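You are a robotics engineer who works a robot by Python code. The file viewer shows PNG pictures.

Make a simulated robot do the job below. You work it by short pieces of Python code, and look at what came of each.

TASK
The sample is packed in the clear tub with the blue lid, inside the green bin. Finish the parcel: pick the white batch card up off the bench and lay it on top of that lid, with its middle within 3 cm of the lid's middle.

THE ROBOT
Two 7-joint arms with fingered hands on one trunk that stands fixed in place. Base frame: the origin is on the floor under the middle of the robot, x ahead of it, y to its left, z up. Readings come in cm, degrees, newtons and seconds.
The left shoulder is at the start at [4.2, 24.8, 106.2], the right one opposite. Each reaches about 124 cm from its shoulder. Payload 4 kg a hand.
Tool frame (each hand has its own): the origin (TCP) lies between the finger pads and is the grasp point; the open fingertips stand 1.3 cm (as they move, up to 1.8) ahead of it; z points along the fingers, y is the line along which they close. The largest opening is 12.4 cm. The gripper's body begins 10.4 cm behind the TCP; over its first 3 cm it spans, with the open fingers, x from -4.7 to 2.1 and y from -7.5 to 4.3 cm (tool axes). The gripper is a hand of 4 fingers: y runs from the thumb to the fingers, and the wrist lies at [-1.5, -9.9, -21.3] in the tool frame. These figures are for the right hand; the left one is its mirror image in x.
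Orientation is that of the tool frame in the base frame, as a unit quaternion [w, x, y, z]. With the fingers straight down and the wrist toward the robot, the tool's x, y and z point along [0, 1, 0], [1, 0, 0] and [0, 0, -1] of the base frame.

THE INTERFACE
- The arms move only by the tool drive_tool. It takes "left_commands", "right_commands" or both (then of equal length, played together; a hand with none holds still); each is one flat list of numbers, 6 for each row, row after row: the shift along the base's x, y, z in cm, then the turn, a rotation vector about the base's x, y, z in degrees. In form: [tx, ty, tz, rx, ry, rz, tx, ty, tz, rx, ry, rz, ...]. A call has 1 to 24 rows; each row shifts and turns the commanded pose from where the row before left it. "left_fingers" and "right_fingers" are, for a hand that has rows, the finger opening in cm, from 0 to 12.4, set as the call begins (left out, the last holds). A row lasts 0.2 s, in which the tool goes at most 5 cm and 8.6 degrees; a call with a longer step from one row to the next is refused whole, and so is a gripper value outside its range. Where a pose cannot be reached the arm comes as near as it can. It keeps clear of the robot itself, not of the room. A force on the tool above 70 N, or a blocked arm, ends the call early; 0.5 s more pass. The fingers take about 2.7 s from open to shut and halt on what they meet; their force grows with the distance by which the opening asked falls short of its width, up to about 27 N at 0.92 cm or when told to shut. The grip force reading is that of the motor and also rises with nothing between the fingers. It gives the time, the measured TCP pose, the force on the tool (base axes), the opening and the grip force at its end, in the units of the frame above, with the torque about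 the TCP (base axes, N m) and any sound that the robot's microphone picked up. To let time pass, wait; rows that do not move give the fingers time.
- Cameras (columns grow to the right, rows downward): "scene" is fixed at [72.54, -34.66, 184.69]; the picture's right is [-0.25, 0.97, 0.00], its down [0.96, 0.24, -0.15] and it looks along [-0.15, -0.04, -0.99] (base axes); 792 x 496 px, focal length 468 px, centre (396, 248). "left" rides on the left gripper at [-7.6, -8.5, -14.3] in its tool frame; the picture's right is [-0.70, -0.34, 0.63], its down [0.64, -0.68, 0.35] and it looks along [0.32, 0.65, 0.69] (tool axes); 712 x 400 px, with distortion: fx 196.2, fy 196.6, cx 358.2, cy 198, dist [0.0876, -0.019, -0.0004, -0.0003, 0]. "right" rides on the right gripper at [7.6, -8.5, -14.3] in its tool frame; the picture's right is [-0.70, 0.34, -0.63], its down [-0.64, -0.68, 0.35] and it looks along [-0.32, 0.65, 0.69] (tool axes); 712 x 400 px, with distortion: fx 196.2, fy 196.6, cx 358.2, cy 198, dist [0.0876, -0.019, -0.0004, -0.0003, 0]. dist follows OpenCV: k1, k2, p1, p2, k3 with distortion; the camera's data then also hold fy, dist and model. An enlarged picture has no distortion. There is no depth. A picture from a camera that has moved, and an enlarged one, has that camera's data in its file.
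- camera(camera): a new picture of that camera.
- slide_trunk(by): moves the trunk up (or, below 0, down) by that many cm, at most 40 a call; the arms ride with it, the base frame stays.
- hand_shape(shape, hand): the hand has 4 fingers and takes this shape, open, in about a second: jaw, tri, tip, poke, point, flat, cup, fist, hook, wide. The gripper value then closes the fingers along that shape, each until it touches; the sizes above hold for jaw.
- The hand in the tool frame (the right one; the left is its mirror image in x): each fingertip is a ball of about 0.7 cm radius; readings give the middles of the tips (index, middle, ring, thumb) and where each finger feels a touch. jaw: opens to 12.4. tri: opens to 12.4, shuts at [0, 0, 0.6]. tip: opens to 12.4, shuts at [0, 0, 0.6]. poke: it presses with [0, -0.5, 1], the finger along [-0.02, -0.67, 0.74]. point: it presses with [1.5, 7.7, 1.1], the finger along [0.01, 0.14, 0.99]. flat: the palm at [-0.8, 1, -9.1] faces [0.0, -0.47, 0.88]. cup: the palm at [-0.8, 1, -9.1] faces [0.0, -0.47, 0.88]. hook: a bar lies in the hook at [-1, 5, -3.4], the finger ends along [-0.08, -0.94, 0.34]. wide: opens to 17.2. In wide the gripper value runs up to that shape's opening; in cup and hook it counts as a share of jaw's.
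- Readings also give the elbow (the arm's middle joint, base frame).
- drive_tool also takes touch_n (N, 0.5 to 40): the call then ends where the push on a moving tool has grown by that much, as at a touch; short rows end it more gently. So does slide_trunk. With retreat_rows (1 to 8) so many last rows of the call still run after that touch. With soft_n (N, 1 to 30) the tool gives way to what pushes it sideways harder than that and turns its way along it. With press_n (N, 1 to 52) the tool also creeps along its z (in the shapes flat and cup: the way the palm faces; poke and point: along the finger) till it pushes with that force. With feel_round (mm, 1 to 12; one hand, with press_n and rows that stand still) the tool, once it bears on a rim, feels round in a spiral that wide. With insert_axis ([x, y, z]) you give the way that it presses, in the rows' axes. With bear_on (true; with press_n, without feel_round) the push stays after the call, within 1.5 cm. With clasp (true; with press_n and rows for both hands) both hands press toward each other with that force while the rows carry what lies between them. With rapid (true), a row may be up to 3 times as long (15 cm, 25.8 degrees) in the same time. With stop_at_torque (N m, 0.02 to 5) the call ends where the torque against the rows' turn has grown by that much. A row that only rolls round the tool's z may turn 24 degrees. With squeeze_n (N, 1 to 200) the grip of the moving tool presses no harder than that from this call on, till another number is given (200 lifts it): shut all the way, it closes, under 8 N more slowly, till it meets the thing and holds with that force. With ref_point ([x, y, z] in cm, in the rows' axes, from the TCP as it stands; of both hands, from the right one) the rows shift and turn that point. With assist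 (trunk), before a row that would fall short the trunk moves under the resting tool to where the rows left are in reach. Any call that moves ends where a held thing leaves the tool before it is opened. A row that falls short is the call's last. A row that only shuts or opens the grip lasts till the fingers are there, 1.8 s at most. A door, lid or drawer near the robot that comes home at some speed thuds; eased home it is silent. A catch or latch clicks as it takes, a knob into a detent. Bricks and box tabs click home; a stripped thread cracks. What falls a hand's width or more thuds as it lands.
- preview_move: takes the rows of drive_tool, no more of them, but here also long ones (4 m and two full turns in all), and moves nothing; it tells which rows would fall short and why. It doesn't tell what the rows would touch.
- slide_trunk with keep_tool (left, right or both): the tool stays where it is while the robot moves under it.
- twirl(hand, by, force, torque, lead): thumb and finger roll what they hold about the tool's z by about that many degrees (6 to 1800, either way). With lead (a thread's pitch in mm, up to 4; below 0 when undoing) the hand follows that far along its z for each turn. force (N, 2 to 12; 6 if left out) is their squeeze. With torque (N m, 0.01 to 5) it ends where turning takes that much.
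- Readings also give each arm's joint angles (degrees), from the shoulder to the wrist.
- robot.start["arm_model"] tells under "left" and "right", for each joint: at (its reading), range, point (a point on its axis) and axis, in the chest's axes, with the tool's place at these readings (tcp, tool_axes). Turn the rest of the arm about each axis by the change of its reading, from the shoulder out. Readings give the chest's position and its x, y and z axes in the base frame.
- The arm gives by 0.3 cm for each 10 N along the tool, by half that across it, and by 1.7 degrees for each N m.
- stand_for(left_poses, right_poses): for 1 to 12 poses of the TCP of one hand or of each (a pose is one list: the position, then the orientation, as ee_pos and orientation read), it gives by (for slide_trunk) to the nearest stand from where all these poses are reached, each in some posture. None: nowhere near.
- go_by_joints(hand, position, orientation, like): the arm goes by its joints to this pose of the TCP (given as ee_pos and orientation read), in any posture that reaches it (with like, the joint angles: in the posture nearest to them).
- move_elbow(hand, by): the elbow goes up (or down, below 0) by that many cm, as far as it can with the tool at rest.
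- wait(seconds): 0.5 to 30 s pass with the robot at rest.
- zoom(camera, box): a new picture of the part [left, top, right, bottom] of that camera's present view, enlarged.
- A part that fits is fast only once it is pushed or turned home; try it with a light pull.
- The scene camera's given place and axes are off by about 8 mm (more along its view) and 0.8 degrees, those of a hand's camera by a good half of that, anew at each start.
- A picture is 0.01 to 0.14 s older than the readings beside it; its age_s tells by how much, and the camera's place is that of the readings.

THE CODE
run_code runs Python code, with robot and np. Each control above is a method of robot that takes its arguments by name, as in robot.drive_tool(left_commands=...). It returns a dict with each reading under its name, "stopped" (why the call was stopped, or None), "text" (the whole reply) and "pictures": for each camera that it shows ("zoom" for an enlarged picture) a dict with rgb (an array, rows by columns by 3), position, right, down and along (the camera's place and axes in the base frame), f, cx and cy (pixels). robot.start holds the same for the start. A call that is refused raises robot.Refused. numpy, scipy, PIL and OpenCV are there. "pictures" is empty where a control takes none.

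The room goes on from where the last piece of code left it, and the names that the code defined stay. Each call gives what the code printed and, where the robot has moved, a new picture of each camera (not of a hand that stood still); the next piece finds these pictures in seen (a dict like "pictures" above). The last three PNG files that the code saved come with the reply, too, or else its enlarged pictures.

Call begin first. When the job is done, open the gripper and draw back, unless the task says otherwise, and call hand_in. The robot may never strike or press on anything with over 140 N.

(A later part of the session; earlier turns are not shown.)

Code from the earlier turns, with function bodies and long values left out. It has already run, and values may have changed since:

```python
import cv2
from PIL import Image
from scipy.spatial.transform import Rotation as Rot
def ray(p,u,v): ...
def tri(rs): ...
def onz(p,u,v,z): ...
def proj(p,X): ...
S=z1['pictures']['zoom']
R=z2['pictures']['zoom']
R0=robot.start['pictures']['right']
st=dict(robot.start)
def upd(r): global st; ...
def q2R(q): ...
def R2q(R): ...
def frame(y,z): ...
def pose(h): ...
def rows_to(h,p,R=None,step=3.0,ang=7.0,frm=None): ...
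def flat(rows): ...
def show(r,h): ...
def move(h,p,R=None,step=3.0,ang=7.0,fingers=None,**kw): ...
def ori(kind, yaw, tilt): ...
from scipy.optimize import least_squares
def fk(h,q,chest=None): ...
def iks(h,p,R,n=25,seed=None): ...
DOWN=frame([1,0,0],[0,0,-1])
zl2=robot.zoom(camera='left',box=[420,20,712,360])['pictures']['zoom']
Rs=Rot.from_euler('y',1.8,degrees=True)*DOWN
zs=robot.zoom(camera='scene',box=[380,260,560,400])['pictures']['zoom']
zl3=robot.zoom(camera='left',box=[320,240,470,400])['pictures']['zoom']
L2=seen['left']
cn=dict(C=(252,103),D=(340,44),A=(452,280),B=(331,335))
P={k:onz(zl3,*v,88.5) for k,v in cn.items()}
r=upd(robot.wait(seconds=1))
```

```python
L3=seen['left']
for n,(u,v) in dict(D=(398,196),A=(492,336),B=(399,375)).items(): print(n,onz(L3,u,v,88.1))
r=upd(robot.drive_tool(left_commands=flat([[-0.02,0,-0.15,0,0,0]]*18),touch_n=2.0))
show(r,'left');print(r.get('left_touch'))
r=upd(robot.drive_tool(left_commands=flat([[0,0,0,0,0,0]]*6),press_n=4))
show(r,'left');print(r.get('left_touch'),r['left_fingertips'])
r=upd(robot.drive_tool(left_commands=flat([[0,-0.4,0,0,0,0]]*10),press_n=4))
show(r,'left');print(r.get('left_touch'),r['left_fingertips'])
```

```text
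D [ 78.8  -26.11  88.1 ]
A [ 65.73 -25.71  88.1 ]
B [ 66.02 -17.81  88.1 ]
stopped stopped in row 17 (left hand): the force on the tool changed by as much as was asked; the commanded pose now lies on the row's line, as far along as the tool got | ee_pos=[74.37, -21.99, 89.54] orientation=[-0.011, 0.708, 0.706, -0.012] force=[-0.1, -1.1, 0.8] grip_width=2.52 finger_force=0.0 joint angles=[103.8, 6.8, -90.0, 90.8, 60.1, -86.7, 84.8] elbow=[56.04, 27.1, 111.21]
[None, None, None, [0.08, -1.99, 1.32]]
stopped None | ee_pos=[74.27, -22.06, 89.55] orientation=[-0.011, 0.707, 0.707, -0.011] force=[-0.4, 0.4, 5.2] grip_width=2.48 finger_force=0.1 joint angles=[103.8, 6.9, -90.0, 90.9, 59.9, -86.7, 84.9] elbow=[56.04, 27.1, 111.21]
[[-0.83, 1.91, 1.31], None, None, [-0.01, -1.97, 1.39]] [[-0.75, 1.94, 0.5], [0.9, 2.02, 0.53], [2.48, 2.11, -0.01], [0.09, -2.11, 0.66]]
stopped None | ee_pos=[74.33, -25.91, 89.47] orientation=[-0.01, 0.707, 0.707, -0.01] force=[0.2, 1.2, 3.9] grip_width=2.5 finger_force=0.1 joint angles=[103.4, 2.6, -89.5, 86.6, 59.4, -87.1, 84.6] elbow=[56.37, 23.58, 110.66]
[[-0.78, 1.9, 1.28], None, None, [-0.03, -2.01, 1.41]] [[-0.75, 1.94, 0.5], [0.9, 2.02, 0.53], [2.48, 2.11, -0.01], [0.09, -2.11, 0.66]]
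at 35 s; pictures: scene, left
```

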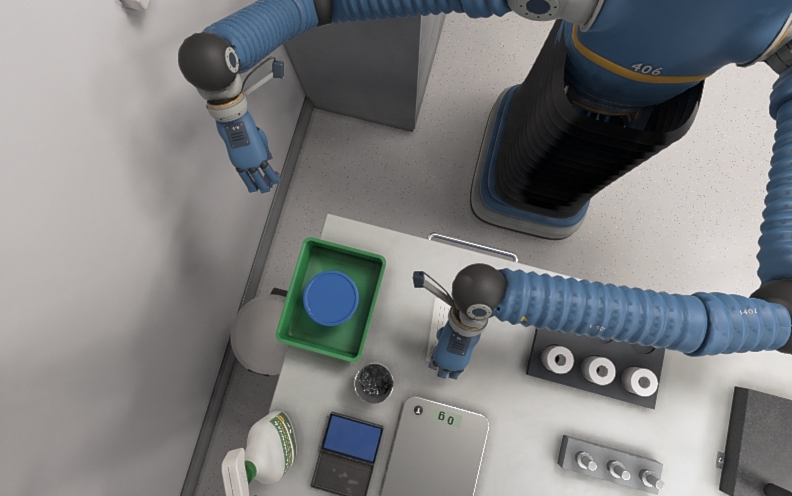

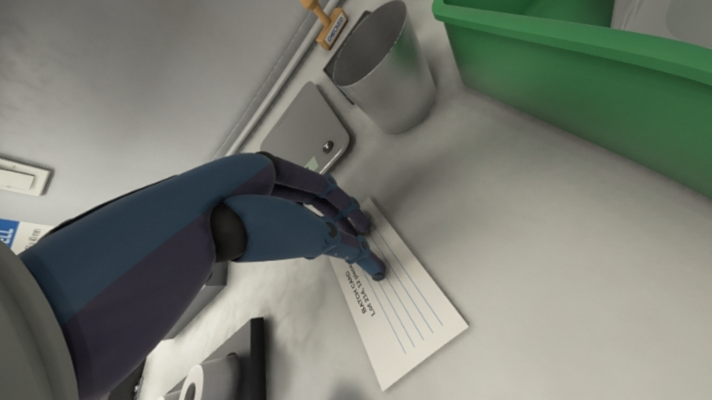

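```python
L4=seen['left']
for n,(u,v) in dict(D=(370,196),A=(469,326),B=(383,391)).items(): print(n,onz(L4,u,v,88.1))
r=upd(robot.drive_tool(left_commands=flat([[-0.1,-0.4,0,0,0,0]]*12),press_n=4))
show(r,'left');print(r.get('left_touch'),r['left_fingertips'])
```

```text
D [ 79.32 -27.92  88.1 ]
A [ 66.27 -29.24  88.1 ]
B [ 65.39 -21.4   88.1 ]
stopped None | ee_pos=[73.04, -30.83, 89.56] orientation=[-0.012, 0.707, 0.707, -0.01] force=[0.1, 0.3, 3.1] grip_width=2.52 finger_force=0.0 joint angles=[103.0, -2.5, -88.9, 82.6, 58.9, -88.2, 85.3] elbow=[55.85, 18.94, 110.35]
[[-0.54, 1.91, 1.28], None, None, [0.08, -2.0, 1.37]] [[-0.77, 2.02, 0.57], [0.9, 2.02, 0.53], [2.48, 2.11, -0.01], [0.01, -2.03, 0.67]]
at 38 s; pictures: scene, left
```

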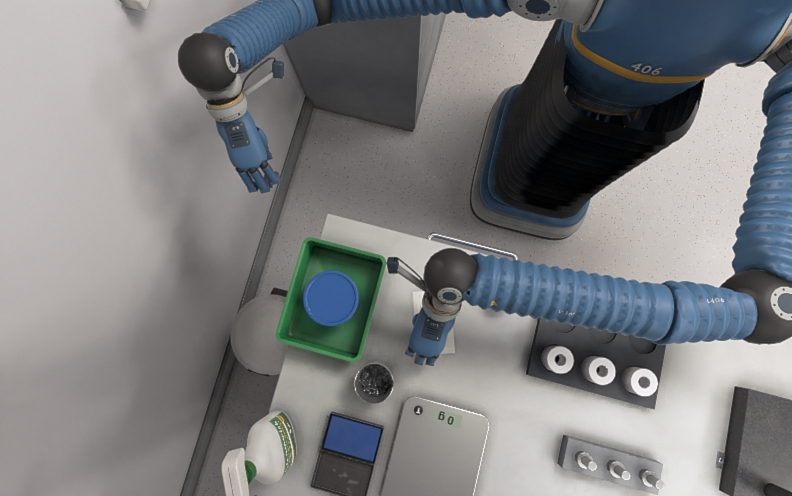

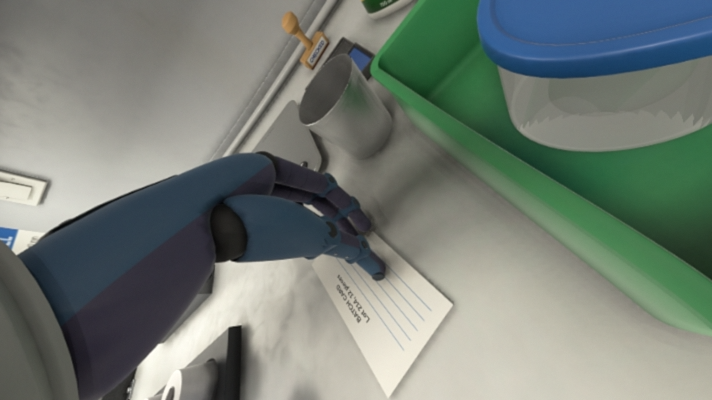

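```python
L5=seen['left']
def card_from(pa,pb,flip=False):
    e=pb-pa;e[2]=0;w=np.linalg.norm(e);e/=w
    ax=np.array([e[1],-e[0],0])
    return (pa+pb)/2+ax*6.35,np.degrees(np.arctan2(ax[1],ax[0])),w
print(card_from(onz(L5,453,304,88.2),onz(L5,390,398,88.2)))
zz=robot.zoom(camera='left',box=[290,170,470,330])
r=move('left',[73,-30.8,96],None,step=1)
```

```text
(array([ 71.01, -28.16,  88.2 ]), np.float64(19.59620458745998), np.float64(7.813468830340928))
stopped None | ee_pos=[73.03, -30.74, 96.02] orientation=[-0.013, 0.708, 0.706, -0.012] force=[0.3, -0.3, -0.4] grip_width=2.53 finger_force=0.1 joint angles=[106.7, -2.8, -85.8, 81.3, 62.2, -90.8, 83.0] elbow=[55.58, 18.56, 113.58]
at 40 s; pictures: scene, left, 056_zoom.png
```

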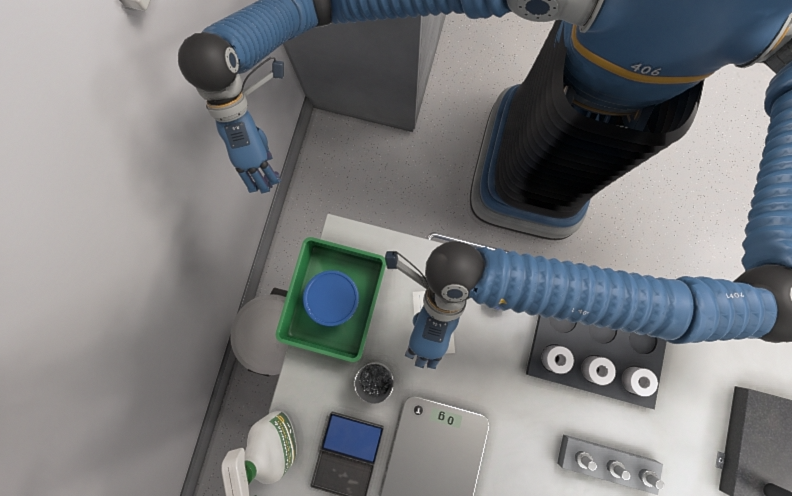

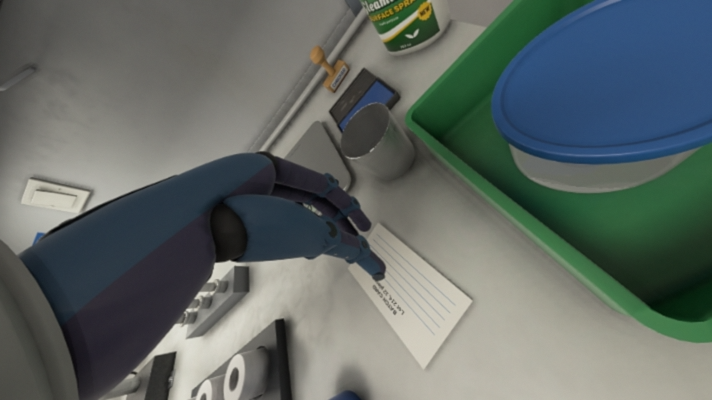

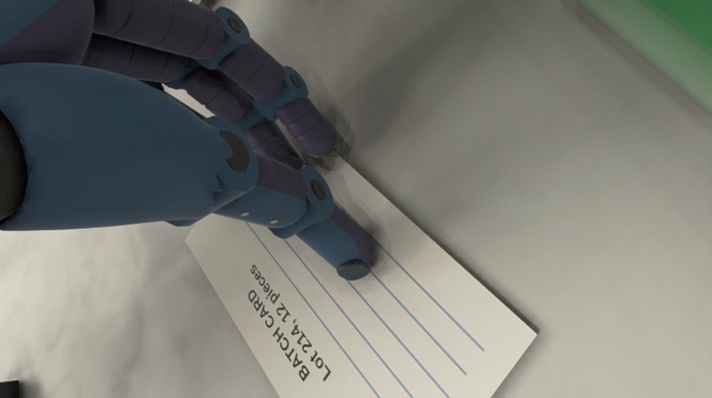

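```python
L6=seen['left']
print(card_from(onz(L6,473,300,88.2),onz(L6,424,369,88.2)))
r=move('left',[64,-29,105],DOWN,step=2)
r=upd(robot.hand_shape(shape='flat',hand='left'))
print(r['text'])
```

```text
(array([ 71.08, -28.19,  88.2 ]), np.float64(19.1692522696708), np.float64(7.8166627281607255))
stopped None | ee_pos=[64.08, -28.91, 104.67] orientation=[-0.001, 0.707, 0.707, 0.002] force=[0.3, -0.6, -0.1] grip_width=2.53 finger_force=0.1 joint angles=[114.2, -0.3, -83.7, 92.7, 68.5, -97.0, 90.4] elbow=[53.86, 20.96, 121.2]
time_s: 43.1
left_ee_pos: [64.13, -28.9, 104.65]
left_orientation: [-0.002, 0.707, 0.707, 0.001]
left_force: [0.5, 0.1, -0.1]
left_torque: [0.0, -0.02, 0.01]
left_grip_width: 11.62
left_finger_force: 0.1
left_shape: flat
left_fingertips: [[-1.2, 11.7, -2.44], [1.18, 12.31, -1.35], [3.22, 11.25, -1.59], [-5.28, 7.53, -5.24]]
left_joint angles: [114.1, -0.3, -83.6, 92.7, 68.6, -97.0, 90.4]
left_elbow: [53.86, 20.96, 121.2]
right_ee_pos: [50.08, -68.16, 95.86]
right_orientation: [0.0, 0.514, 0.858, -0.001]
right_force: [-0.7, 0.1, -0.5]
right_torque: [0.0, 0.02, -0.01]
right_grip_width: 2.86
right_finger_force: 0.1
right_shape: jaw
right_fingertips: [[0.85, 2.21, 0.52], [-0.87, 2.23, 0.48], [-2.55, 2.33, 0.0], [-0.07, -2.31, 0.69]]
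right_joint angles: [5.1, 64.0, 42.3, 111.5, 88.0, -98.1, -17.7]
right_elbow: [5.63, -72.49, 86.13]
trunk travel left (down, up): [-22.7, 25.1]
chest position: [0.6, -0.55, 107.07]
chest axes: [[0.9885, 0.0008, -0.151], [0.0, 1.0, 0.0055], [0.151, -0.0054, 0.9885]]
at 43 s; pictures: scene, left
```

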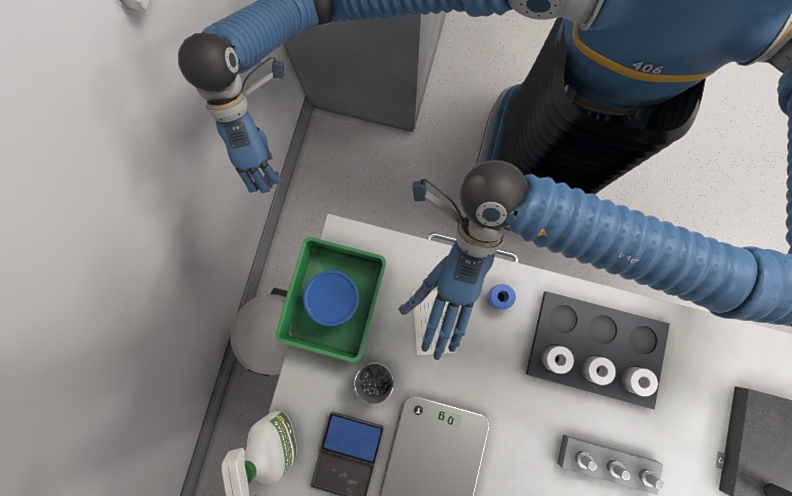

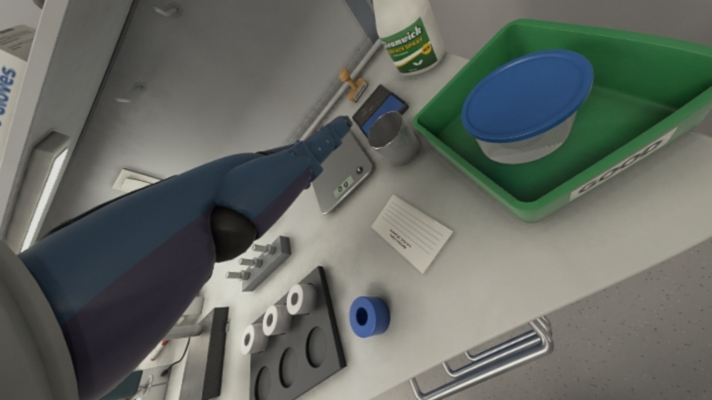

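```python
L7=seen['left']
zb=robot.zoom(camera='left',box=[400,0,712,240])['pictures']['zoom']
zr=robot.zoom(camera='right',box=[270,10,450,170])['pictures']['zoom']
def bluemask(p):
    a=p['rgb'].astype(int);m=((a[...,2]>a[...,0]+35)&(a[...,2]>a[...,1]+15)).astype(np.uint8)
    return m
def lid_contour(p,guess=(71.7,-48.3,96)):
    m=bluemask(p);m=cv2.morphologyEx(m,cv2.MORPH_CLOSE,np.ones((3,3)))
    n,lab=cv2.connectedComponents(m);u,v=proj(p,guess).round().astype(int)
    mm=(lab==lab[v,u]).astype(np.uint8)
    c=max(cv2.findContours(mm,cv2.RETR_EXTERNAL,cv2.CHAIN_APPROX_NONE)[0],key=len)[:,0].astype(float)
    H,W=mm.shape
    return c[(c[:,0]>1)&(c[:,0]<W-2)&(c[:,1]>1)&(c[:,1]<H-2)]
def fit_lid(ps,th=0.6):
    data=[]
    for p in ps:
        c=lid_contour(p)[::6];D=np.array([ray(p,u,v)[1] for u,v in c]);data.append((np.array(p['position']),D))
    def f(x):
        out=[]
        for o,D in data:
            rr=[]
            for z in (x[2],x[2]-x[4]/2,x[2]-x[4]):
                P=o+D*((z-o[2])/D[:,2])[:,None];rr.append(np.hypot(P[:,0]-x[0],P[:,1]-x[1])-x[3])
            out.append(np.min(rr,0))
        return np.r_[np.concatenate(out),(x[4]-th)*1]
    s=least_squares(f,[71.7,-48.3,96,5.4,th],loss='soft_l1',f_scale=0.1);return s.x,np.std(s.fun)
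print('left views',fit_lid([zb,zl2,L6,L2]))
print('right views',fit_lid([zr,R]))
print('left+right',fit_lid([zb,zl2,zr,R]))
print('all',fit_lid([zb,zl2,zr,R,S]))
```

```text
left views (array([ 72.  , -48.65,  96.29,   5.15,   0.75]), np.float64(0.059410586156302))
right views (array([ 72.86, -48.71,  95.45,   5.2 ,   0.94]), np.float64(0.06751692074663491))
left+right (array([ 72.4 , -48.93,  95.61,   5.29,   0.75]), np.float64(0.15355773206298415))
all (array([ 72.28, -48.87,  95.65,   5.29,   0.72]), np.float64(0.472513259252328))
at 43 s; pictures: 062_zoom.png, 063_zoom.png
```

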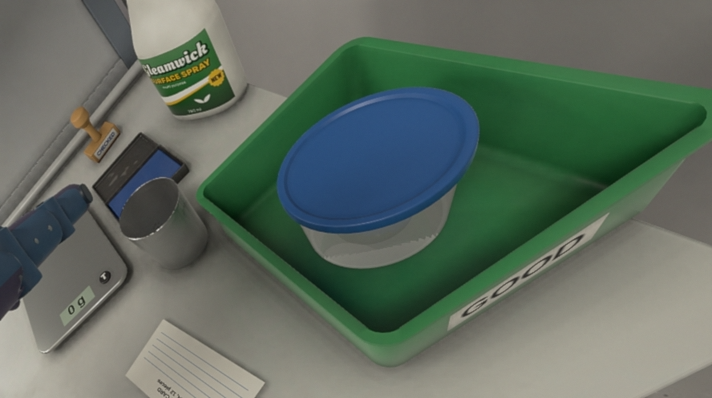

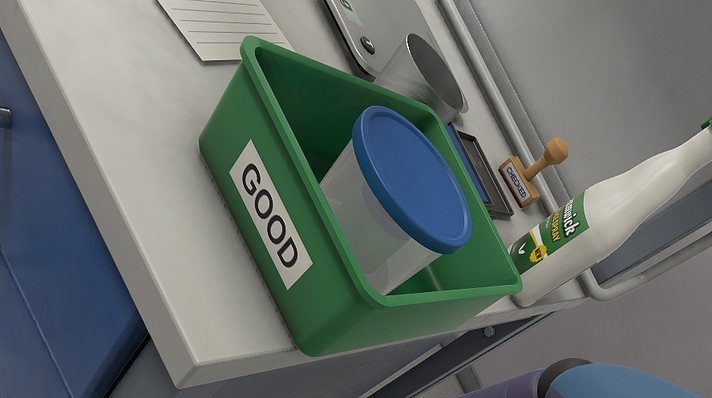

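```python
print('FL',tri([ray(zb,203,195),ray(zl2,386,166)]))
print('NL',tri([ray(zb,380,332),ray(zl2,600,356)]),tri([ray(zb,380,332),ray(zr,253,55)]))
print('FR',tri([ray(zb,358,45),ray(zl2,536,41)]),tri([ray(zb,358,45),ray(zr,515,281)]))
print('NR',tri([ray(zb,706,108),ray(zr,384,294)]))
for z in (94.5,95,95.5):
    print(z,[onz(zb,*p,z)[:2] for p in((203,195),(380,332),(706,108),(358,45))])
print('edge',onz(L7,711,243,88.4),onz(L7,545,314,88.4),onz(L7,360,398,88.4))
Rr=seen.get('right')
Rr=robot.camera(camera='right')['pictures']['right']
print('handle corner',tri([ray(L7,549,347),ray(Rr,193,51)]),'handle root',tri([ray(Rr,219,56),ray(R0,52,126)]),tri([ray(Rr,193,51),ray(R0,28,133)]))
print(card_from(onz(L7,454,232,88.4),onz(L7,423,274,88.4)))
```

```text
FL (array([ 80.85, -40.9 ,  95.69]), [0.09, 0.09])
NL (array([ 62.52, -41.2 ,  95.58]), [0.02, 0.02]) (array([ 62.96, -41.47,  94.36]), [0.1, 0.1])
FR (array([ 80.69, -55.92,  95.78]), [0.01, 0.01]) (array([ 81.72, -56.68,  94.66]), [0.14, 0.14])
NR (array([ 62.99, -56.85,  94.78]), [0.09, 0.09])
94.5 [array([ 82.16, -41.01]), array([ 62.84, -41.38]), array([ 63.01, -57.  ]), array([ 82.07, -56.97])]
95 [array([ 81.62, -40.93]), array([ 62.69, -41.29]), array([ 62.85, -56.58]), array([ 81.53, -56.55])]
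95.5 [array([ 81.08, -40.84]), array([ 62.54, -41.19]), array([ 62.7 , -56.17]), array([ 80.99, -56.14])]
edge [ 54.69 -48.34  88.4 ] [ 54.95 -35.47  88.4 ] [55.33 -8.82 88.4 ]
handle corner (array([ 52.34, -33.03,  79.57]), [0.39, 0.39]) handle root (array([ 56.2 , -32.92,  79.37]), [0.02, 0.02]) (array([ 53.61, -31.66,  77.92]), [0.25, 0.25])
(array([ 71.16, -28.25,  88.4 ]), np.float64(18.350570919739603), np.float64(7.718751236114577))
at 43 s; pictures: none, as the robot has not moved
```

```python
def chain(h,ways,step=3,ang=8,frm=None):
    cur=pose(h) if frm is None else frm;rows=[]
    for p,Rr_ in ways:
        p=np.array(p,float);d=p-cur[0];rv=(Rr_*cur[1].inv()).as_rotvec(degrees=True)
        rows.append(list(d)+list(rv));cur=(p,Rr_)
    return rows
def prev(h,ways):
    print(robot.preview_move(**{h+'_commands':flat(chain(h,ways))})['text'])
for yaw in(-30,-40,-50):
    RA=ori('A',yaw,0)
    ax=RA.apply([0,0.6,0.8])
    for sgn in (1,-1):
        mid=Rot.from_rotvec(ax*sgn*90,degrees=True)*RA
        print('yaw',yaw,'sgn',sgn,'mid y',mid.apply([0,1,0]))
        prev('left',[([56,-28,110],Rot.from_euler('z',yaw,degrees=True)*DOWN),([56,-28,110],mid),([50,-28,106],RA),([48,-27,88.5],RA),([52,-30,88.5],RA),([52,-30,104],RA),([67,-45,103],ori('A',yaw-8,15)),([67,-45,98],ori('A',yaw-8,35))])
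```

```text
yaw -30 sgn 1 mid y [ 0.82  0.45 -0.36]
left hand would fall short: row 3, 4, 5, 6, 7, 8 (row 3: joint 6, 7 at its end (1 is at the shoulder); short by 4.8 cm and 57.0 degrees; another posture of the arm reaches the last pose; with assist the robot looks for a place from which the rows are in reach)
left fingertips at the last pose, as now bent (base frame): [[60.7, -38.8, 90.0], [59.6, -40.9, 88.9], [58.8, -42.9, 90.0], [63.3, -35.7, 95.1]]
yaw -30 sgn -1 mid y [ 0.02 -0.93 -0.36]
every row is in reach
left fingertips at the last pose, as now bent (base frame): [[60.7, -38.8, 90.0], [59.6, -40.9, 88.9], [58.8, -42.9, 90.0], [63.3, -35.7, 95.1]]
yaw -40 sgn 1 mid y [ 0.88  0.3  -0.36]
left hand would fall short: row 3, 4, 5, 6, 7, 8 (row 3: joint 6, 7 at its end (1 is at the shoulder); short by 2.9 cm and 36.0 degrees; another posture of the arm reaches the last pose; with assist the robot looks for a place from which the rows are in reach)
left fingertips at the last pose, as now bent (base frame): [[61.9, -37.8, 90.0], [60.5, -39.7, 88.9], [59.3, -41.5, 90.0], [65.0, -35.2, 95.1]]
yaw -40 sgn -1 mid y [-0.15 -0.92 -0.36]
every row is in reach
left fingertips at the last pose, as now bent (base frame): [[61.9, -37.8, 90.0], [60.5, -39.7, 88.9], [59.3, -41.5, 90.0], [65.0, -35.2, 95.1]]
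yaw -50 sgn 1 mid y [ 0.92  0.15 -0.36]
left hand would fall short: row 3, 4, 5, 6, 7, 8 (row 3: the arm would meet the robot's body; short by 1.9 cm and 23.0 degrees; another posture of the arm reaches the last pose; with assist the robot looks for a place from which the rows are in reach)
left fingertips at the last pose, as now bent (base frame): [[63.2, -37.1, 90.0], [61.5, -38.7, 88.9], [60.0, -40.2, 90.0], [66.8, -35.0, 95.1]]
yaw -50 sgn -1 mid y [-0.3  -0.88 -0.36]
every row is in reach
left fingertips at the last pose, as now bent (base frame): [[63.2, -37.1, 90.0], [61.5, -38.7, 88.9], [60.0, -40.2, 90.0], [66.8, -35.0, 95.1]]
at 43 s; pictures: scene
```

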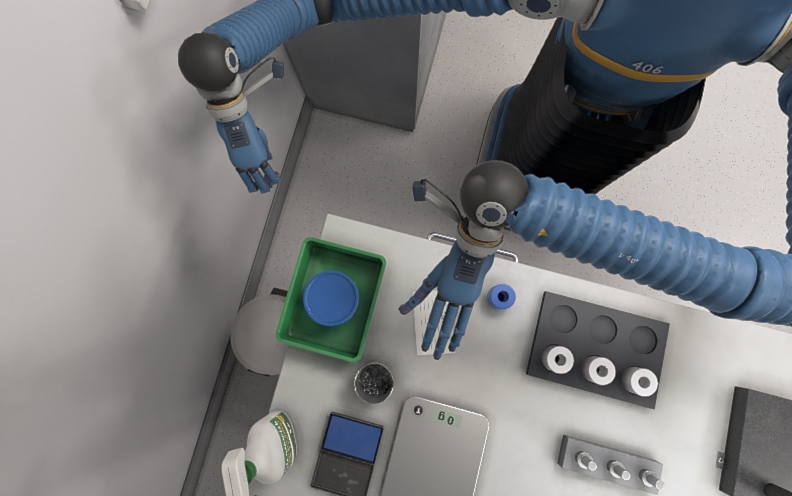

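```python
def yawR(a): return Rot.from_euler('z',a,degrees=True)
r=upd(robot.hand_shape(shape='jaw',hand='left'))
r=move('left',[71.1,-28.2,98],yawR(19)*DOWN,step=1.0,fingers=7.6)
r=upd(robot.wait(seconds=1))
T=np.array(r['left_fingertips']);print(T)
dz=(T[0,2]+T[1,2])/2-T[3,2];dy=(T[0,1]+T[1,1])/2-T[3,1]
lev=-np.degrees(np.arctan2(dz,dy));print('level',lev)
Rl=Rot.from_euler('y',lev,degrees=True)*DOWN
r=move('left',[71.1,-28.2,91.5],yawR(19)*Rl,step=1.0)
r=upd(robot.drive_tool(left_commands=flat([[0,0,-0.15,0,0,0]]*20),touch_n=2.0))
show(r,'left');print(r.get('left_touch'))
r=upd(robot.drive_tool(left_commands=flat([[0,0,0,0,0,0]]*6),press_n=4))
show(r,'left');print(r.get('left_touch'),r['left_fingertips'])
```

```text
stopped None | ee_pos=[70.9, -28.32, 98.29] orientation=[-0.002, 0.582, 0.813, 0.0] force=[0.4, -0.2, -0.5] grip_width=7.61 finger_force=0.1 joint angles=[115.1, -3.3, -92.4, 83.3, 70.4, -97.7, 103.0] elbow=[53.82, 18.07, 120.26]
[[-0.79  4.57  0.51]
 [ 0.92  4.5   0.49]
 [ 2.46  4.56 -0.04]
 [ 0.   -4.56  0.5 ]]
level -0.0
stopped None | ee_pos=[71.34, -28.21, 91.52] orientation=[0.004, 0.579, 0.816, 0.0] force=[0.1, 0.3, 0.0] grip_width=7.61 finger_force=0.1 joint angles=[110.7, -3.3, -95.4, 84.9, 66.4, -95.5, 106.4] elbow=[54.74, 18.36, 116.93]
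stopped stopped in row 15 (left hand): the force on the tool changed by as much as was asked; the commanded pose now lies on the row's line, as far along as the tool got | ee_pos=[71.14, -28.2, 89.56] orientation=[0.003, 0.578, 0.816, 0.002] force=[-0.7, -0.5, 0.3] grip_width=7.63 finger_force=0.1 joint angles=[107.4, -3.1, -93.6, 85.4, 62.9, -97.3, 106.2] elbow=[55.37, 18.36, 113.51]
None
stopped None | ee_pos=[71.16, -28.16, 89.51] orientation=[0.005, 0.578, 0.816, 0.002] force=[0.3, -0.2, 3.8] grip_width=7.6 finger_force=0.0 joint angles=[107.4, -3.1, -93.7, 85.5, 62.7, -97.2, 106.2] elbow=[55.37, 18.36, 113.51]
[[-1.19, 4.62, 1.31], [0.96, 4.41, 1.3], None, [0.03, -4.61, 1.28]] [[-0.79, 4.57, 0.51], [0.92, 4.5, 0.49], [2.46, 4.56, -0.04], [0.0, -4.56, 0.5]]
at 55 s; pictures: scene, left
```

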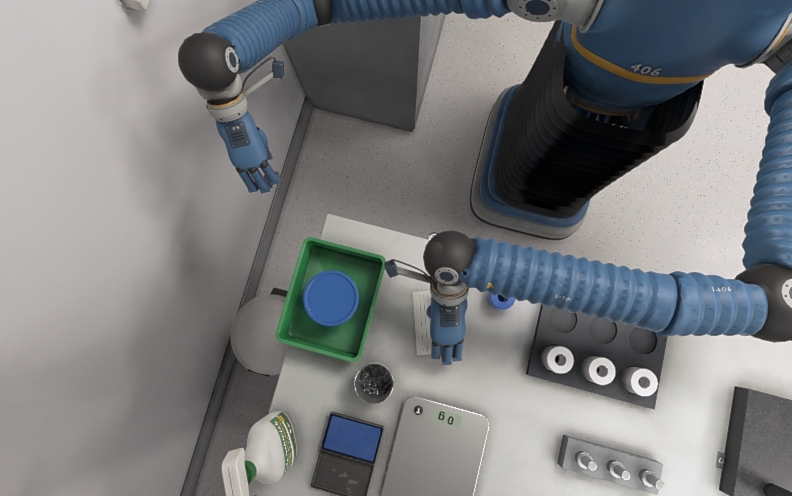

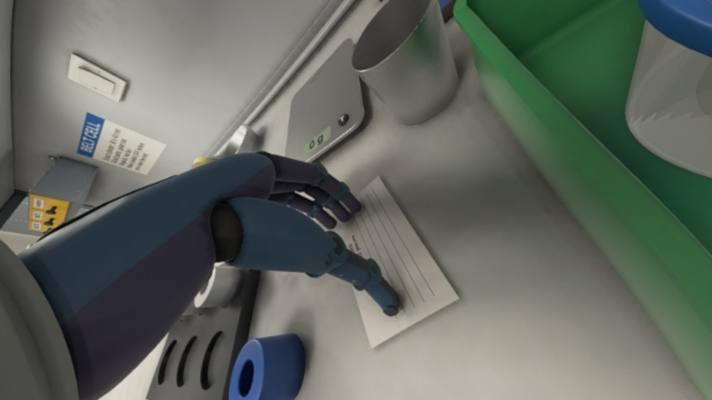

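```python
r=upd(robot.drive_tool(left_commands=flat([[-0.1,-0.1,0,0,0,-25/16]]*16),press_n=4))
show(r,'left');print(r.get('left_touch'))
```

```text
stopped None | ee_pos=[69.59, -29.71, 89.46] orientation=[0.003, 0.74, 0.672, 0.004] force=[0.7, 0.8, 4.5] grip_width=7.6 finger_force=0.0 joint angles=[106.5, 0.2, -92.5, 90.7, 59.8, -84.6, 87.5] elbow=[55.38, 21.48, 112.65]
[[-1.26, 4.61, 1.28], [1.02, 4.39, 1.32], None, [0.03, -4.58, 1.23]]
at 58 s; pictures: scene, left
```

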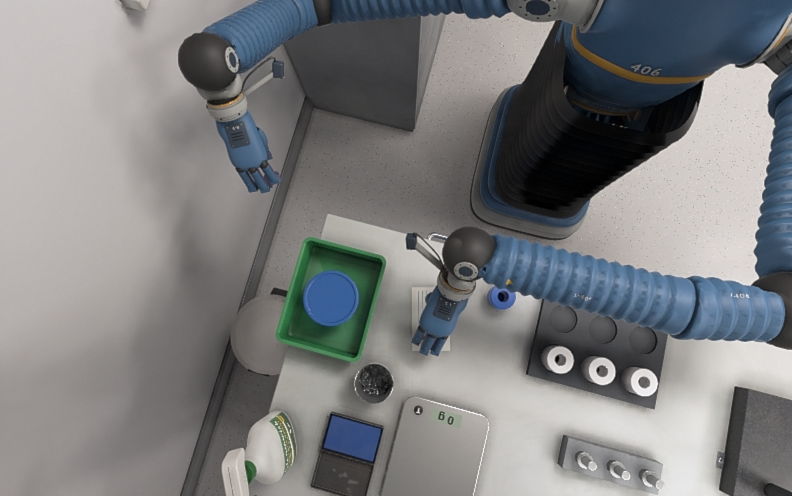

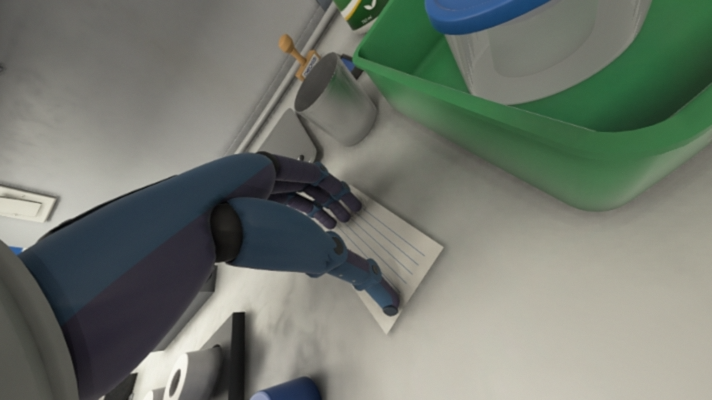

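```python
r=move('left',[69.6,-29.7,97],None,step=1.0)
r=move('left',[62,-29.5,103],DOWN,step=2)
r=upd(robot.hand_shape(shape='flat',hand='left'))
r=upd(robot.wait(seconds=1))
print(r['left_fingertips'])
def card_corners(p,z=88.3,guess=None,thr=None):
    # rectify the view on the bench plane
    xs=np.arange(45,85,0.05);ys=np.arange(-45,-12,0.05)
    X,Y=np.meshgrid(xs,ys,indexing='ij');Q=np.stack([X,Y,np.full_like(X,z)],-1)-p['position']
    c=np.stack([Q@p['right'],Q@p['down'],Q@p['along']],-1)
    x=c[...,0]/c[...,2];y=c[...,1]/c[...,2]
    if 'dist' in p:
        k1,k2,p1,p2,k3=p['dist'];r2=x*x+y*y;f=1+k1*r2+k2*r2**2
        x,y=x*f+2*p1*x*y+p2*(r2+2*x*x),y*f+p1*(r2+2*y*y)+2*p2*x*y
        x[r2>4]=99
    u=(x*p['f']+p['cx']).astype(np.float32);v=(y*p.get('fy',p['f'])+p['cy']).astype(np.float32);u[c[...,2]<0]=-9
    im=cv2.remap(p['rgb'],u,v,cv2.INTER_CUBIC)
    for gx in range(45,85,5):
        i=int((gx-45)/0.05);im[i,::4]=(255,0,0);cv2.putText(im,str(gx),(2,i+12),0,0.4,(255,0,0))
    for gy in range(-45,-12,5):
        j=int((gy+45)/0.05);im[::4,j]=(255,0,0);cv2.putText(im,str(gy),(j+2,25),0,0.4,(255,0,0))
    return im
p=robot.camera(camera='left')['pictures']['left']
Image.fromarray(card_corners(p)).save('rect.png')
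```

```text
stopped None | ee_pos=[69.49, -29.81, 96.78] orientation=[0.002, 0.741, 0.672, 0.001] force=[-0.8, -0.2, -0.7] grip_width=7.56 finger_force=0.1 joint angles=[111.4, 0.0, -88.2, 89.0, 64.7, -87.6, 84.1] elbow=[55.18, 21.01, 116.27]
stopped None | ee_pos=[61.93, -29.34, 102.98] orientation=[0.005, 0.708, 0.706, -0.001] force=[0.1, 0.2, -0.3] grip_width=7.56 finger_force=0.1 joint angles=[114.9, -0.3, -84.6, 95.7, 69.0, -96.5, 93.9] elbow=[54.03, 20.77, 120.65]
[[-1.14, 11.95, -2.73], [1.1, 12.97, -1.99], [3.35, 11.97, -2.5], [-4.69, 7.76, -5.47]]
at 64 s; pictures: scene, left, rect.png
```

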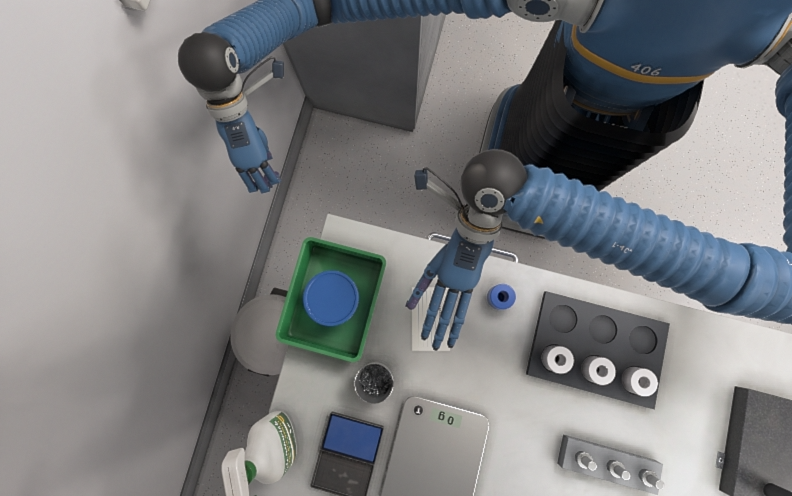

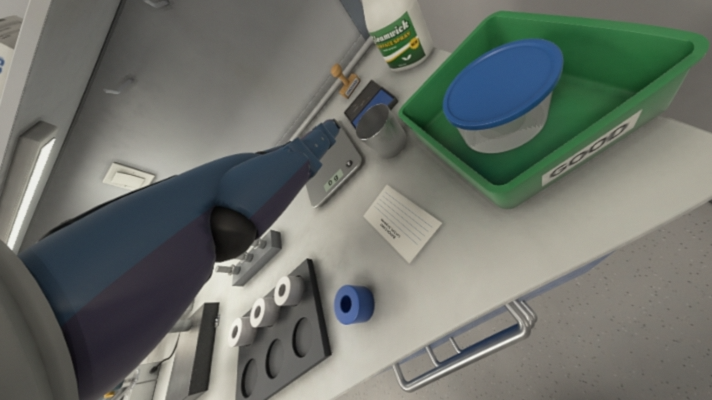

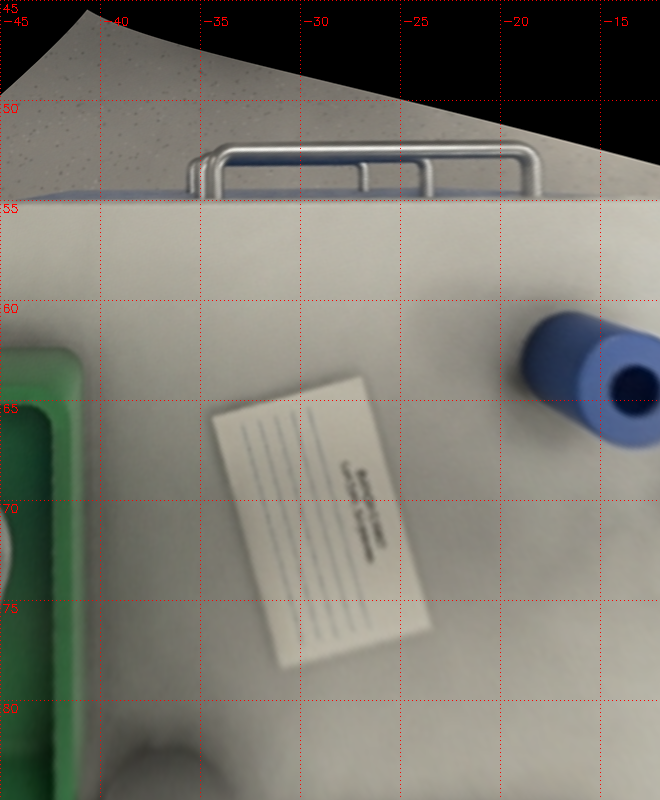

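```python
r=move('left',[60.4,-29.5,89.0],DOWN,step=1.5)
r=upd(robot.drive_tool(left_commands=flat([[0,0,-0.15,0,0,0]]*20),touch_n=2.0))
show(r,'left');print(r.get('left_touch'))
r=upd(robot.drive_tool(left_commands=flat([[0,0,0,0,0,0]]*6),press_n=3,insert_axis=[0,0,-1]))
show(r,'left');print(r.get('left_touch'),r['left_fingertips'])
r=upd(robot.drive_tool(left_commands=flat([[-0.35,-0.05,0,0,0,0]]*15),press_n=3,insert_axis=[0,0,-1]))
show(r,'left');print(r.get('left_touch'),r['left_fingertips'])
p=robot.camera(camera='left')['pictures']['left']
Image.fromarray(card_corners(p)).save('rect.png')
```

```text
stopped None | ee_pos=[60.48, -29.45, 89.05] orientation=[-0.001, 0.705, 0.709, 0.003] force=[-0.5, 0.0, 0.7] grip_width=0.0 finger_force=0.0 joint angles=[107.8, -1.0, -92.6, 100.4, 61.8, -93.2, 101.5] elbow=[55.19, 20.16, 113.91]
stopped stopped in row 18 (left hand): the force on the tool changed by as much as was asked; the commanded pose now lies on the row's line, as far along as the tool got | ee_pos=[60.55, -29.52, 86.7] orientation=[0.0, 0.705, 0.709, 0.004] force=[0.4, -1.2, 1.2] grip_width=0.0 finger_force=0.1 joint angles=[106.2, -1.2, -93.9, 100.5, 59.8, -92.7, 102.4] elbow=[55.79, 20.11, 112.55]
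[None, [1.12, 13.09, -1.64], None, None]
stopped None | ee_pos=[60.51, -29.51, 86.74] orientation=[0.002, 0.705, 0.709, 0.004] force=[0.5, 0.0, 3.5] grip_width=0.0 finger_force=0.1 joint angles=[106.2, -1.2, -93.9, 100.7, 59.6, -92.7, 102.5] elbow=[55.79, 20.11, 112.55]
[None, [1.05, 13.06, -1.52], None, None] [[-1.14, 11.95, -2.73], [1.03, 13.13, -1.98], [3.35, 11.97, -2.5], [-4.69, 7.76, -5.47]]
stopped None | ee_pos=[55.29, -30.29, 86.55] orientation=[0.002, 0.705, 0.71, 0.003] force=[0.8, 0.1, 3.8] grip_width=0.0 finger_force=0.1 joint angles=[105.8, -3.0, -92.8, 104.8, 60.0, -96.7, 107.2] elbow=[55.72, 18.7, 111.93]
[None, [1.13, 13.19, -1.53], None, None] [[-1.14, 11.95, -2.73], [1.07, 13.14, -1.98], [3.35, 11.97, -2.5], [-4.69, 7.76, -5.47]]
at 76 s; pictures: scene, left, rect.png
```

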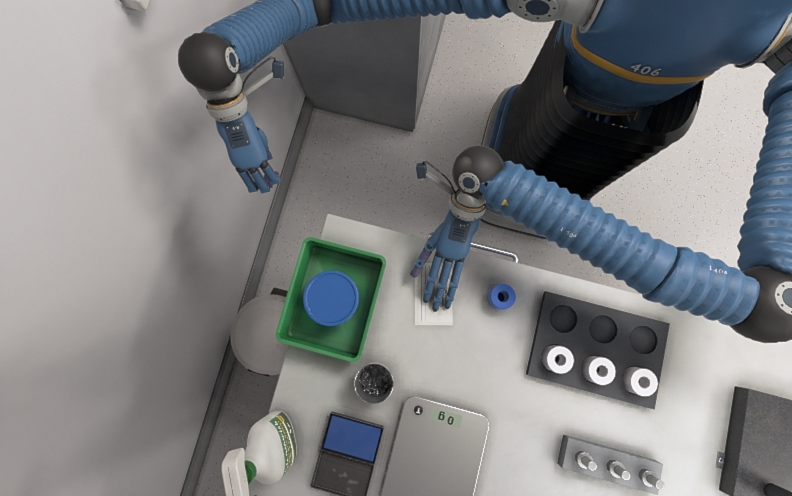

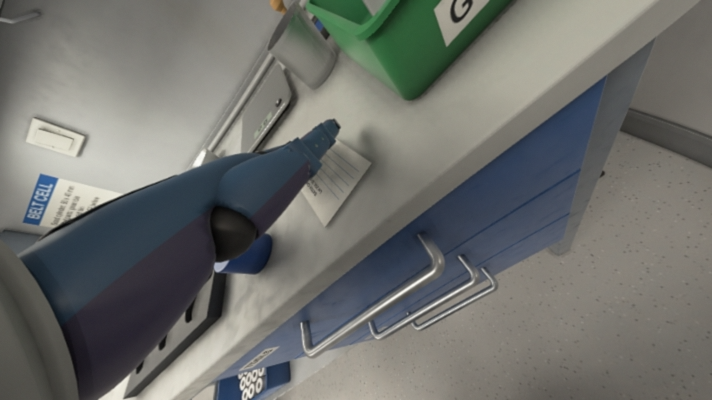

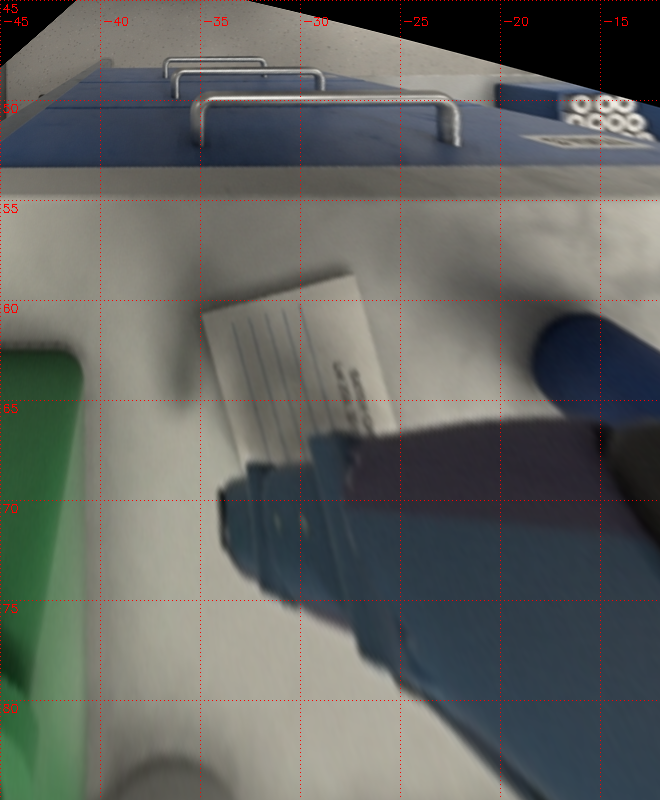

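```python
def tipvec(h,i): 
    return pose(h)[1].apply(st[h+'_fingertips'][i])
r=upd(robot.drive_tool(left_commands=flat([[-0.25,0,0,0,0,-1.0]]*24),press_n=3,insert_axis=[0,0,-1],ref_point=[float(x) for x in tipvec('left',1)]))
show(r,'left');print(r.get('left_touch'),pose('left')[0]+tipvec('left',1))
p=robot.camera(camera='left')['pictures']['left']
Image.fromarray(card_corners(p)).save('rect.png')
```

```text
stopped None | ee_pos=[49.82, -24.79, 86.74] orientation=[0.001, 0.837, 0.547, 0.004] force=[0.3, -0.8, 4.0] grip_width=0.0 finger_force=0.0 joint angles=[105.1, 6.0, -91.9, 119.0, 57.1, -86.2, 91.6] elbow=[56.02, 26.28, 111.69]
[None, [1.19, 12.96, -1.37], None, None] [ 62.15 -29.04  88.82]
at 81 s; pictures: scene, left, rect.png
```

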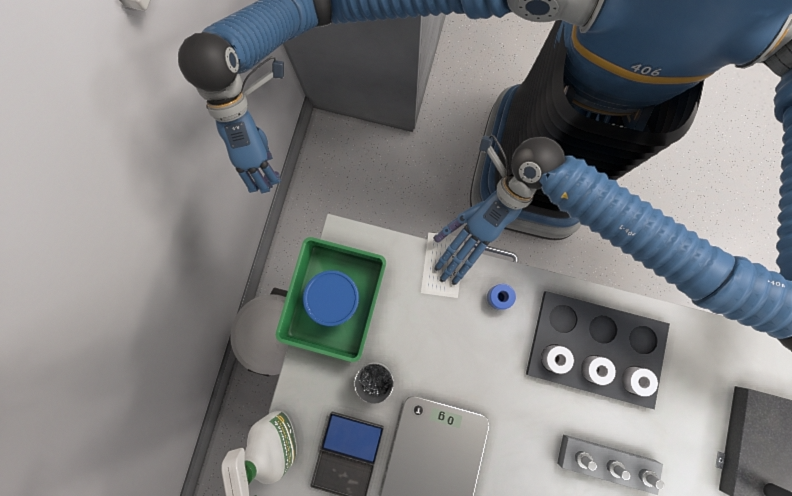

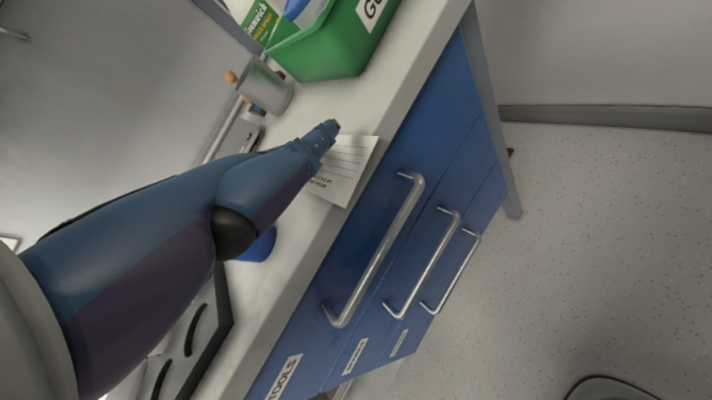

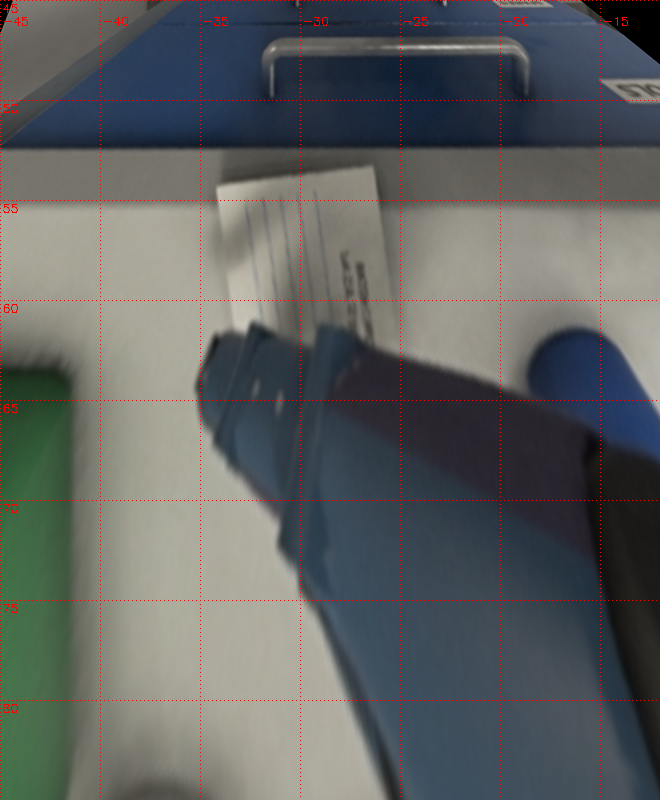

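```python
def slide(rows):
    r=upd(robot.drive_tool(left_commands=flat(rows),press_n=3,insert_axis=[0,0,-1],ref_point=[float(x) for x in tipvec('left',1)]))
    print(r['stopped'],r['left_force'],r.get('left_touch'),'tip',pose('left')[0]+tipvec('left',1))
slide([[0,0,0,0,0,2.0]]*12)
slide([[0,-0.5,0,0,0,-1.0]]*6+[[0,0.5,0,0,0,-1.0]]*12+[[0,-0.5,0,0,0,-1.0]]*6)
p=robot.camera(camera='left')['pictures']['left']
Image.fromarray(card_corners(p)).save('rect.png')
```

```text
None [-0.2, 0.7, 3.0] [None, [1.07, 12.94, -1.49], None, None] tip [ 62.34 -29.15  88.73]
None [-0.6, 0.9, 3.0] [None, [1.02, 13.03, -1.38], None, None] tip [ 62.2  -28.92  88.77]
at 89 s; pictures: scene, rect.png
```

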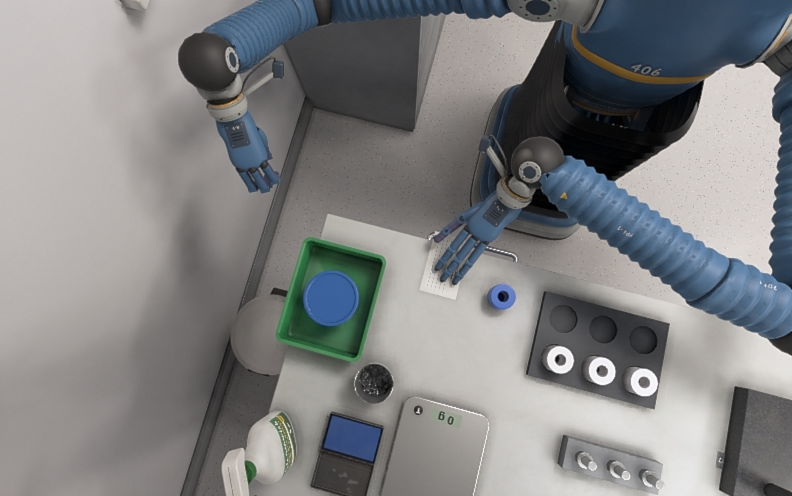

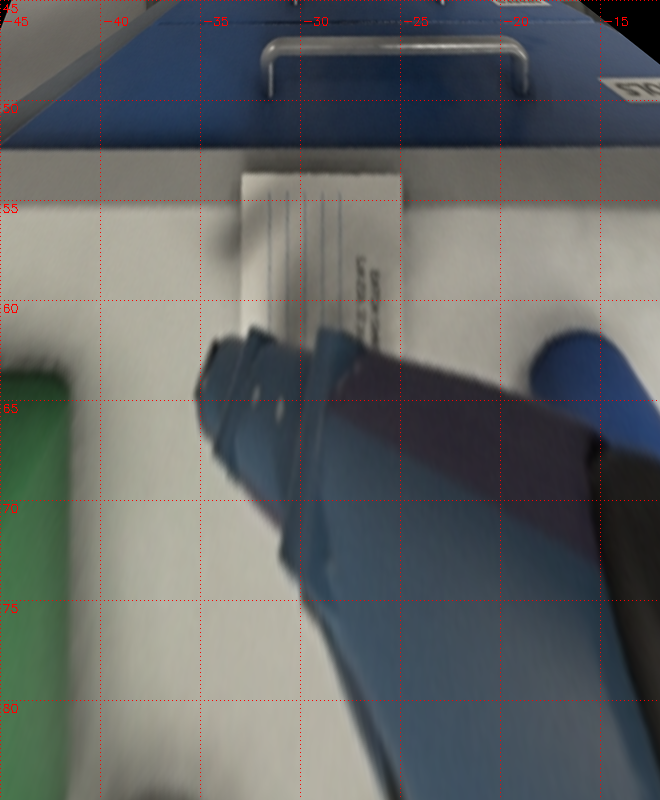

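```python
for k in range(2):
    slide([[0,0,0,0,0,3.0]]*8)
    slide([[0,-0.5,0,0,0,-1.0]]*6+[[0,0.5,0,0,0,-1.0]]*12+[[0,-0.5,0,0,0,-1.0]]*6)
p=robot.camera(camera='left')['pictures']['left']
Image.fromarray(card_corners(p)).save('rect.png')
```

```text
None [-0.5, -0.4, 3.2] [None, [1.05, 13.15, -1.43], None, None] tip [ 62.36 -28.98  88.46]
None [0.9, 1.1, 2.6] [None, [1.12, 13.08, -1.43], None, None] tip [ 62.45 -29.02  88.62]
None [0.4, -0.3, 4.2] [None, [1.13, 12.99, -1.47], None, None] tip [ 62.16 -28.91  88.77]
None [-0.1, 0.7, 2.9] [None, [0.98, 13.11, -1.37], None, None] tip [ 62.37 -29.    88.83]
at 104 s; pictures: scene, rect.png
```

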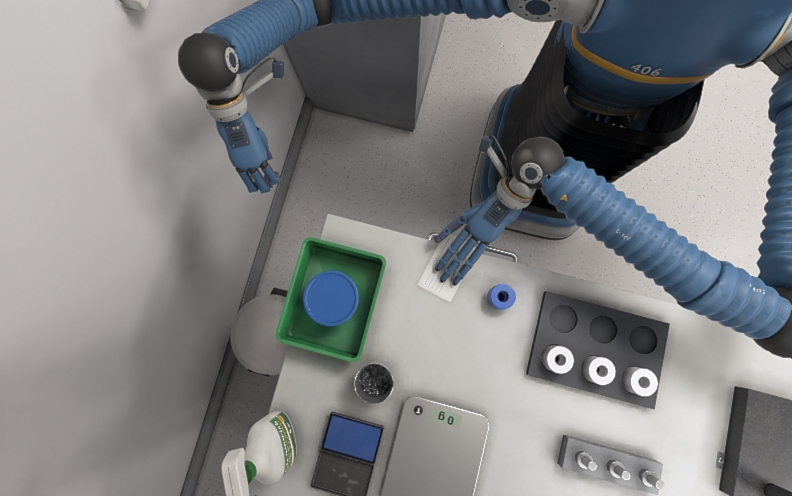

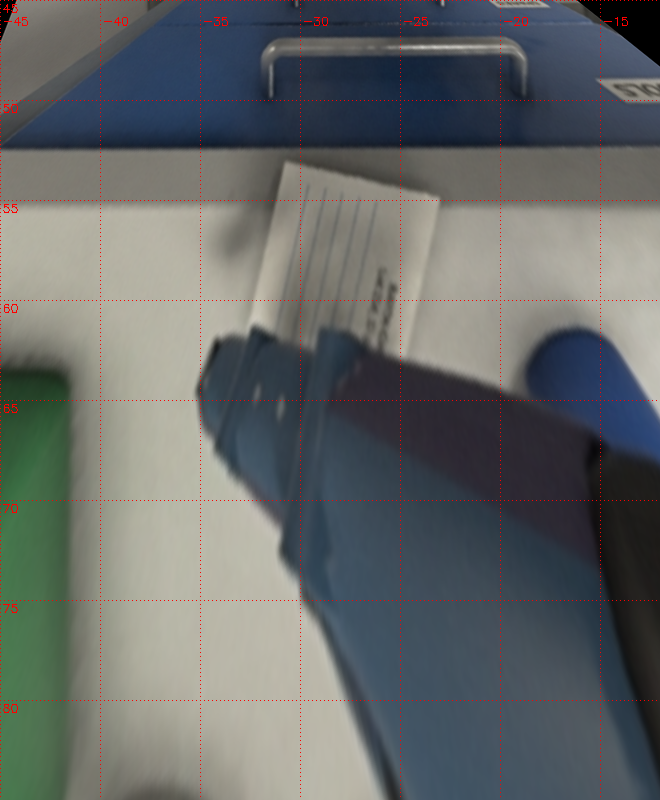

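```python
slide([[0,0,0,0,0,3.0]]*4)
slide([[-2.9/14,-3/14,0,0,0,-12/14]]*14)
p=robot.camera(camera='left')['pictures']['left']
Image.fromarray(card_corners(p)).save('rect0.png')
p0,R0_=pose('left')
r=move('left',p0+[0,0,3],None,step=0.4)
r=move('left',p0+[3,0,14],None,step=1.5)
p=robot.camera(camera='left')['pictures']['left']
Image.fromarray(card_corners(p)).save('rect.png')
```

```text
None [0.0, 0.1, 3.0] [None, [0.94, 13.09, -1.55], None, None] tip [ 62.24 -29.14  88.72]
None [-0.3, -0.1, 1.8] [None, [1.04, 12.87, -1.53], None, None] tip [ 59.45 -32.04  88.77]
stopped None | ee_pos=[47.03, -27.82, 89.66] orientation=[0.0, 0.837, 0.547, -0.001] force=[-0.2, 0.0, 0.8] grip_width=0.0 finger_force=0.0 joint angles=[99.8, 1.6, -84.2, 118.0, 56.2, -95.3, 89.5] elbow=[56.35, 22.94, 107.17]
stopped None | ee_pos=[50.18, -27.54, 100.6] orientation=[-0.003, 0.838, 0.546, -0.001] force=[0.1, -0.6, -0.3] grip_width=0.0 finger_force=0.1 joint angles=[105.5, 2.3, -76.3, 112.6, 64.4, -97.0, 82.6] elbow=[55.98, 23.55, 113.41]
at 113 s; pictures: scene, left, rect0.png, rect.png
```

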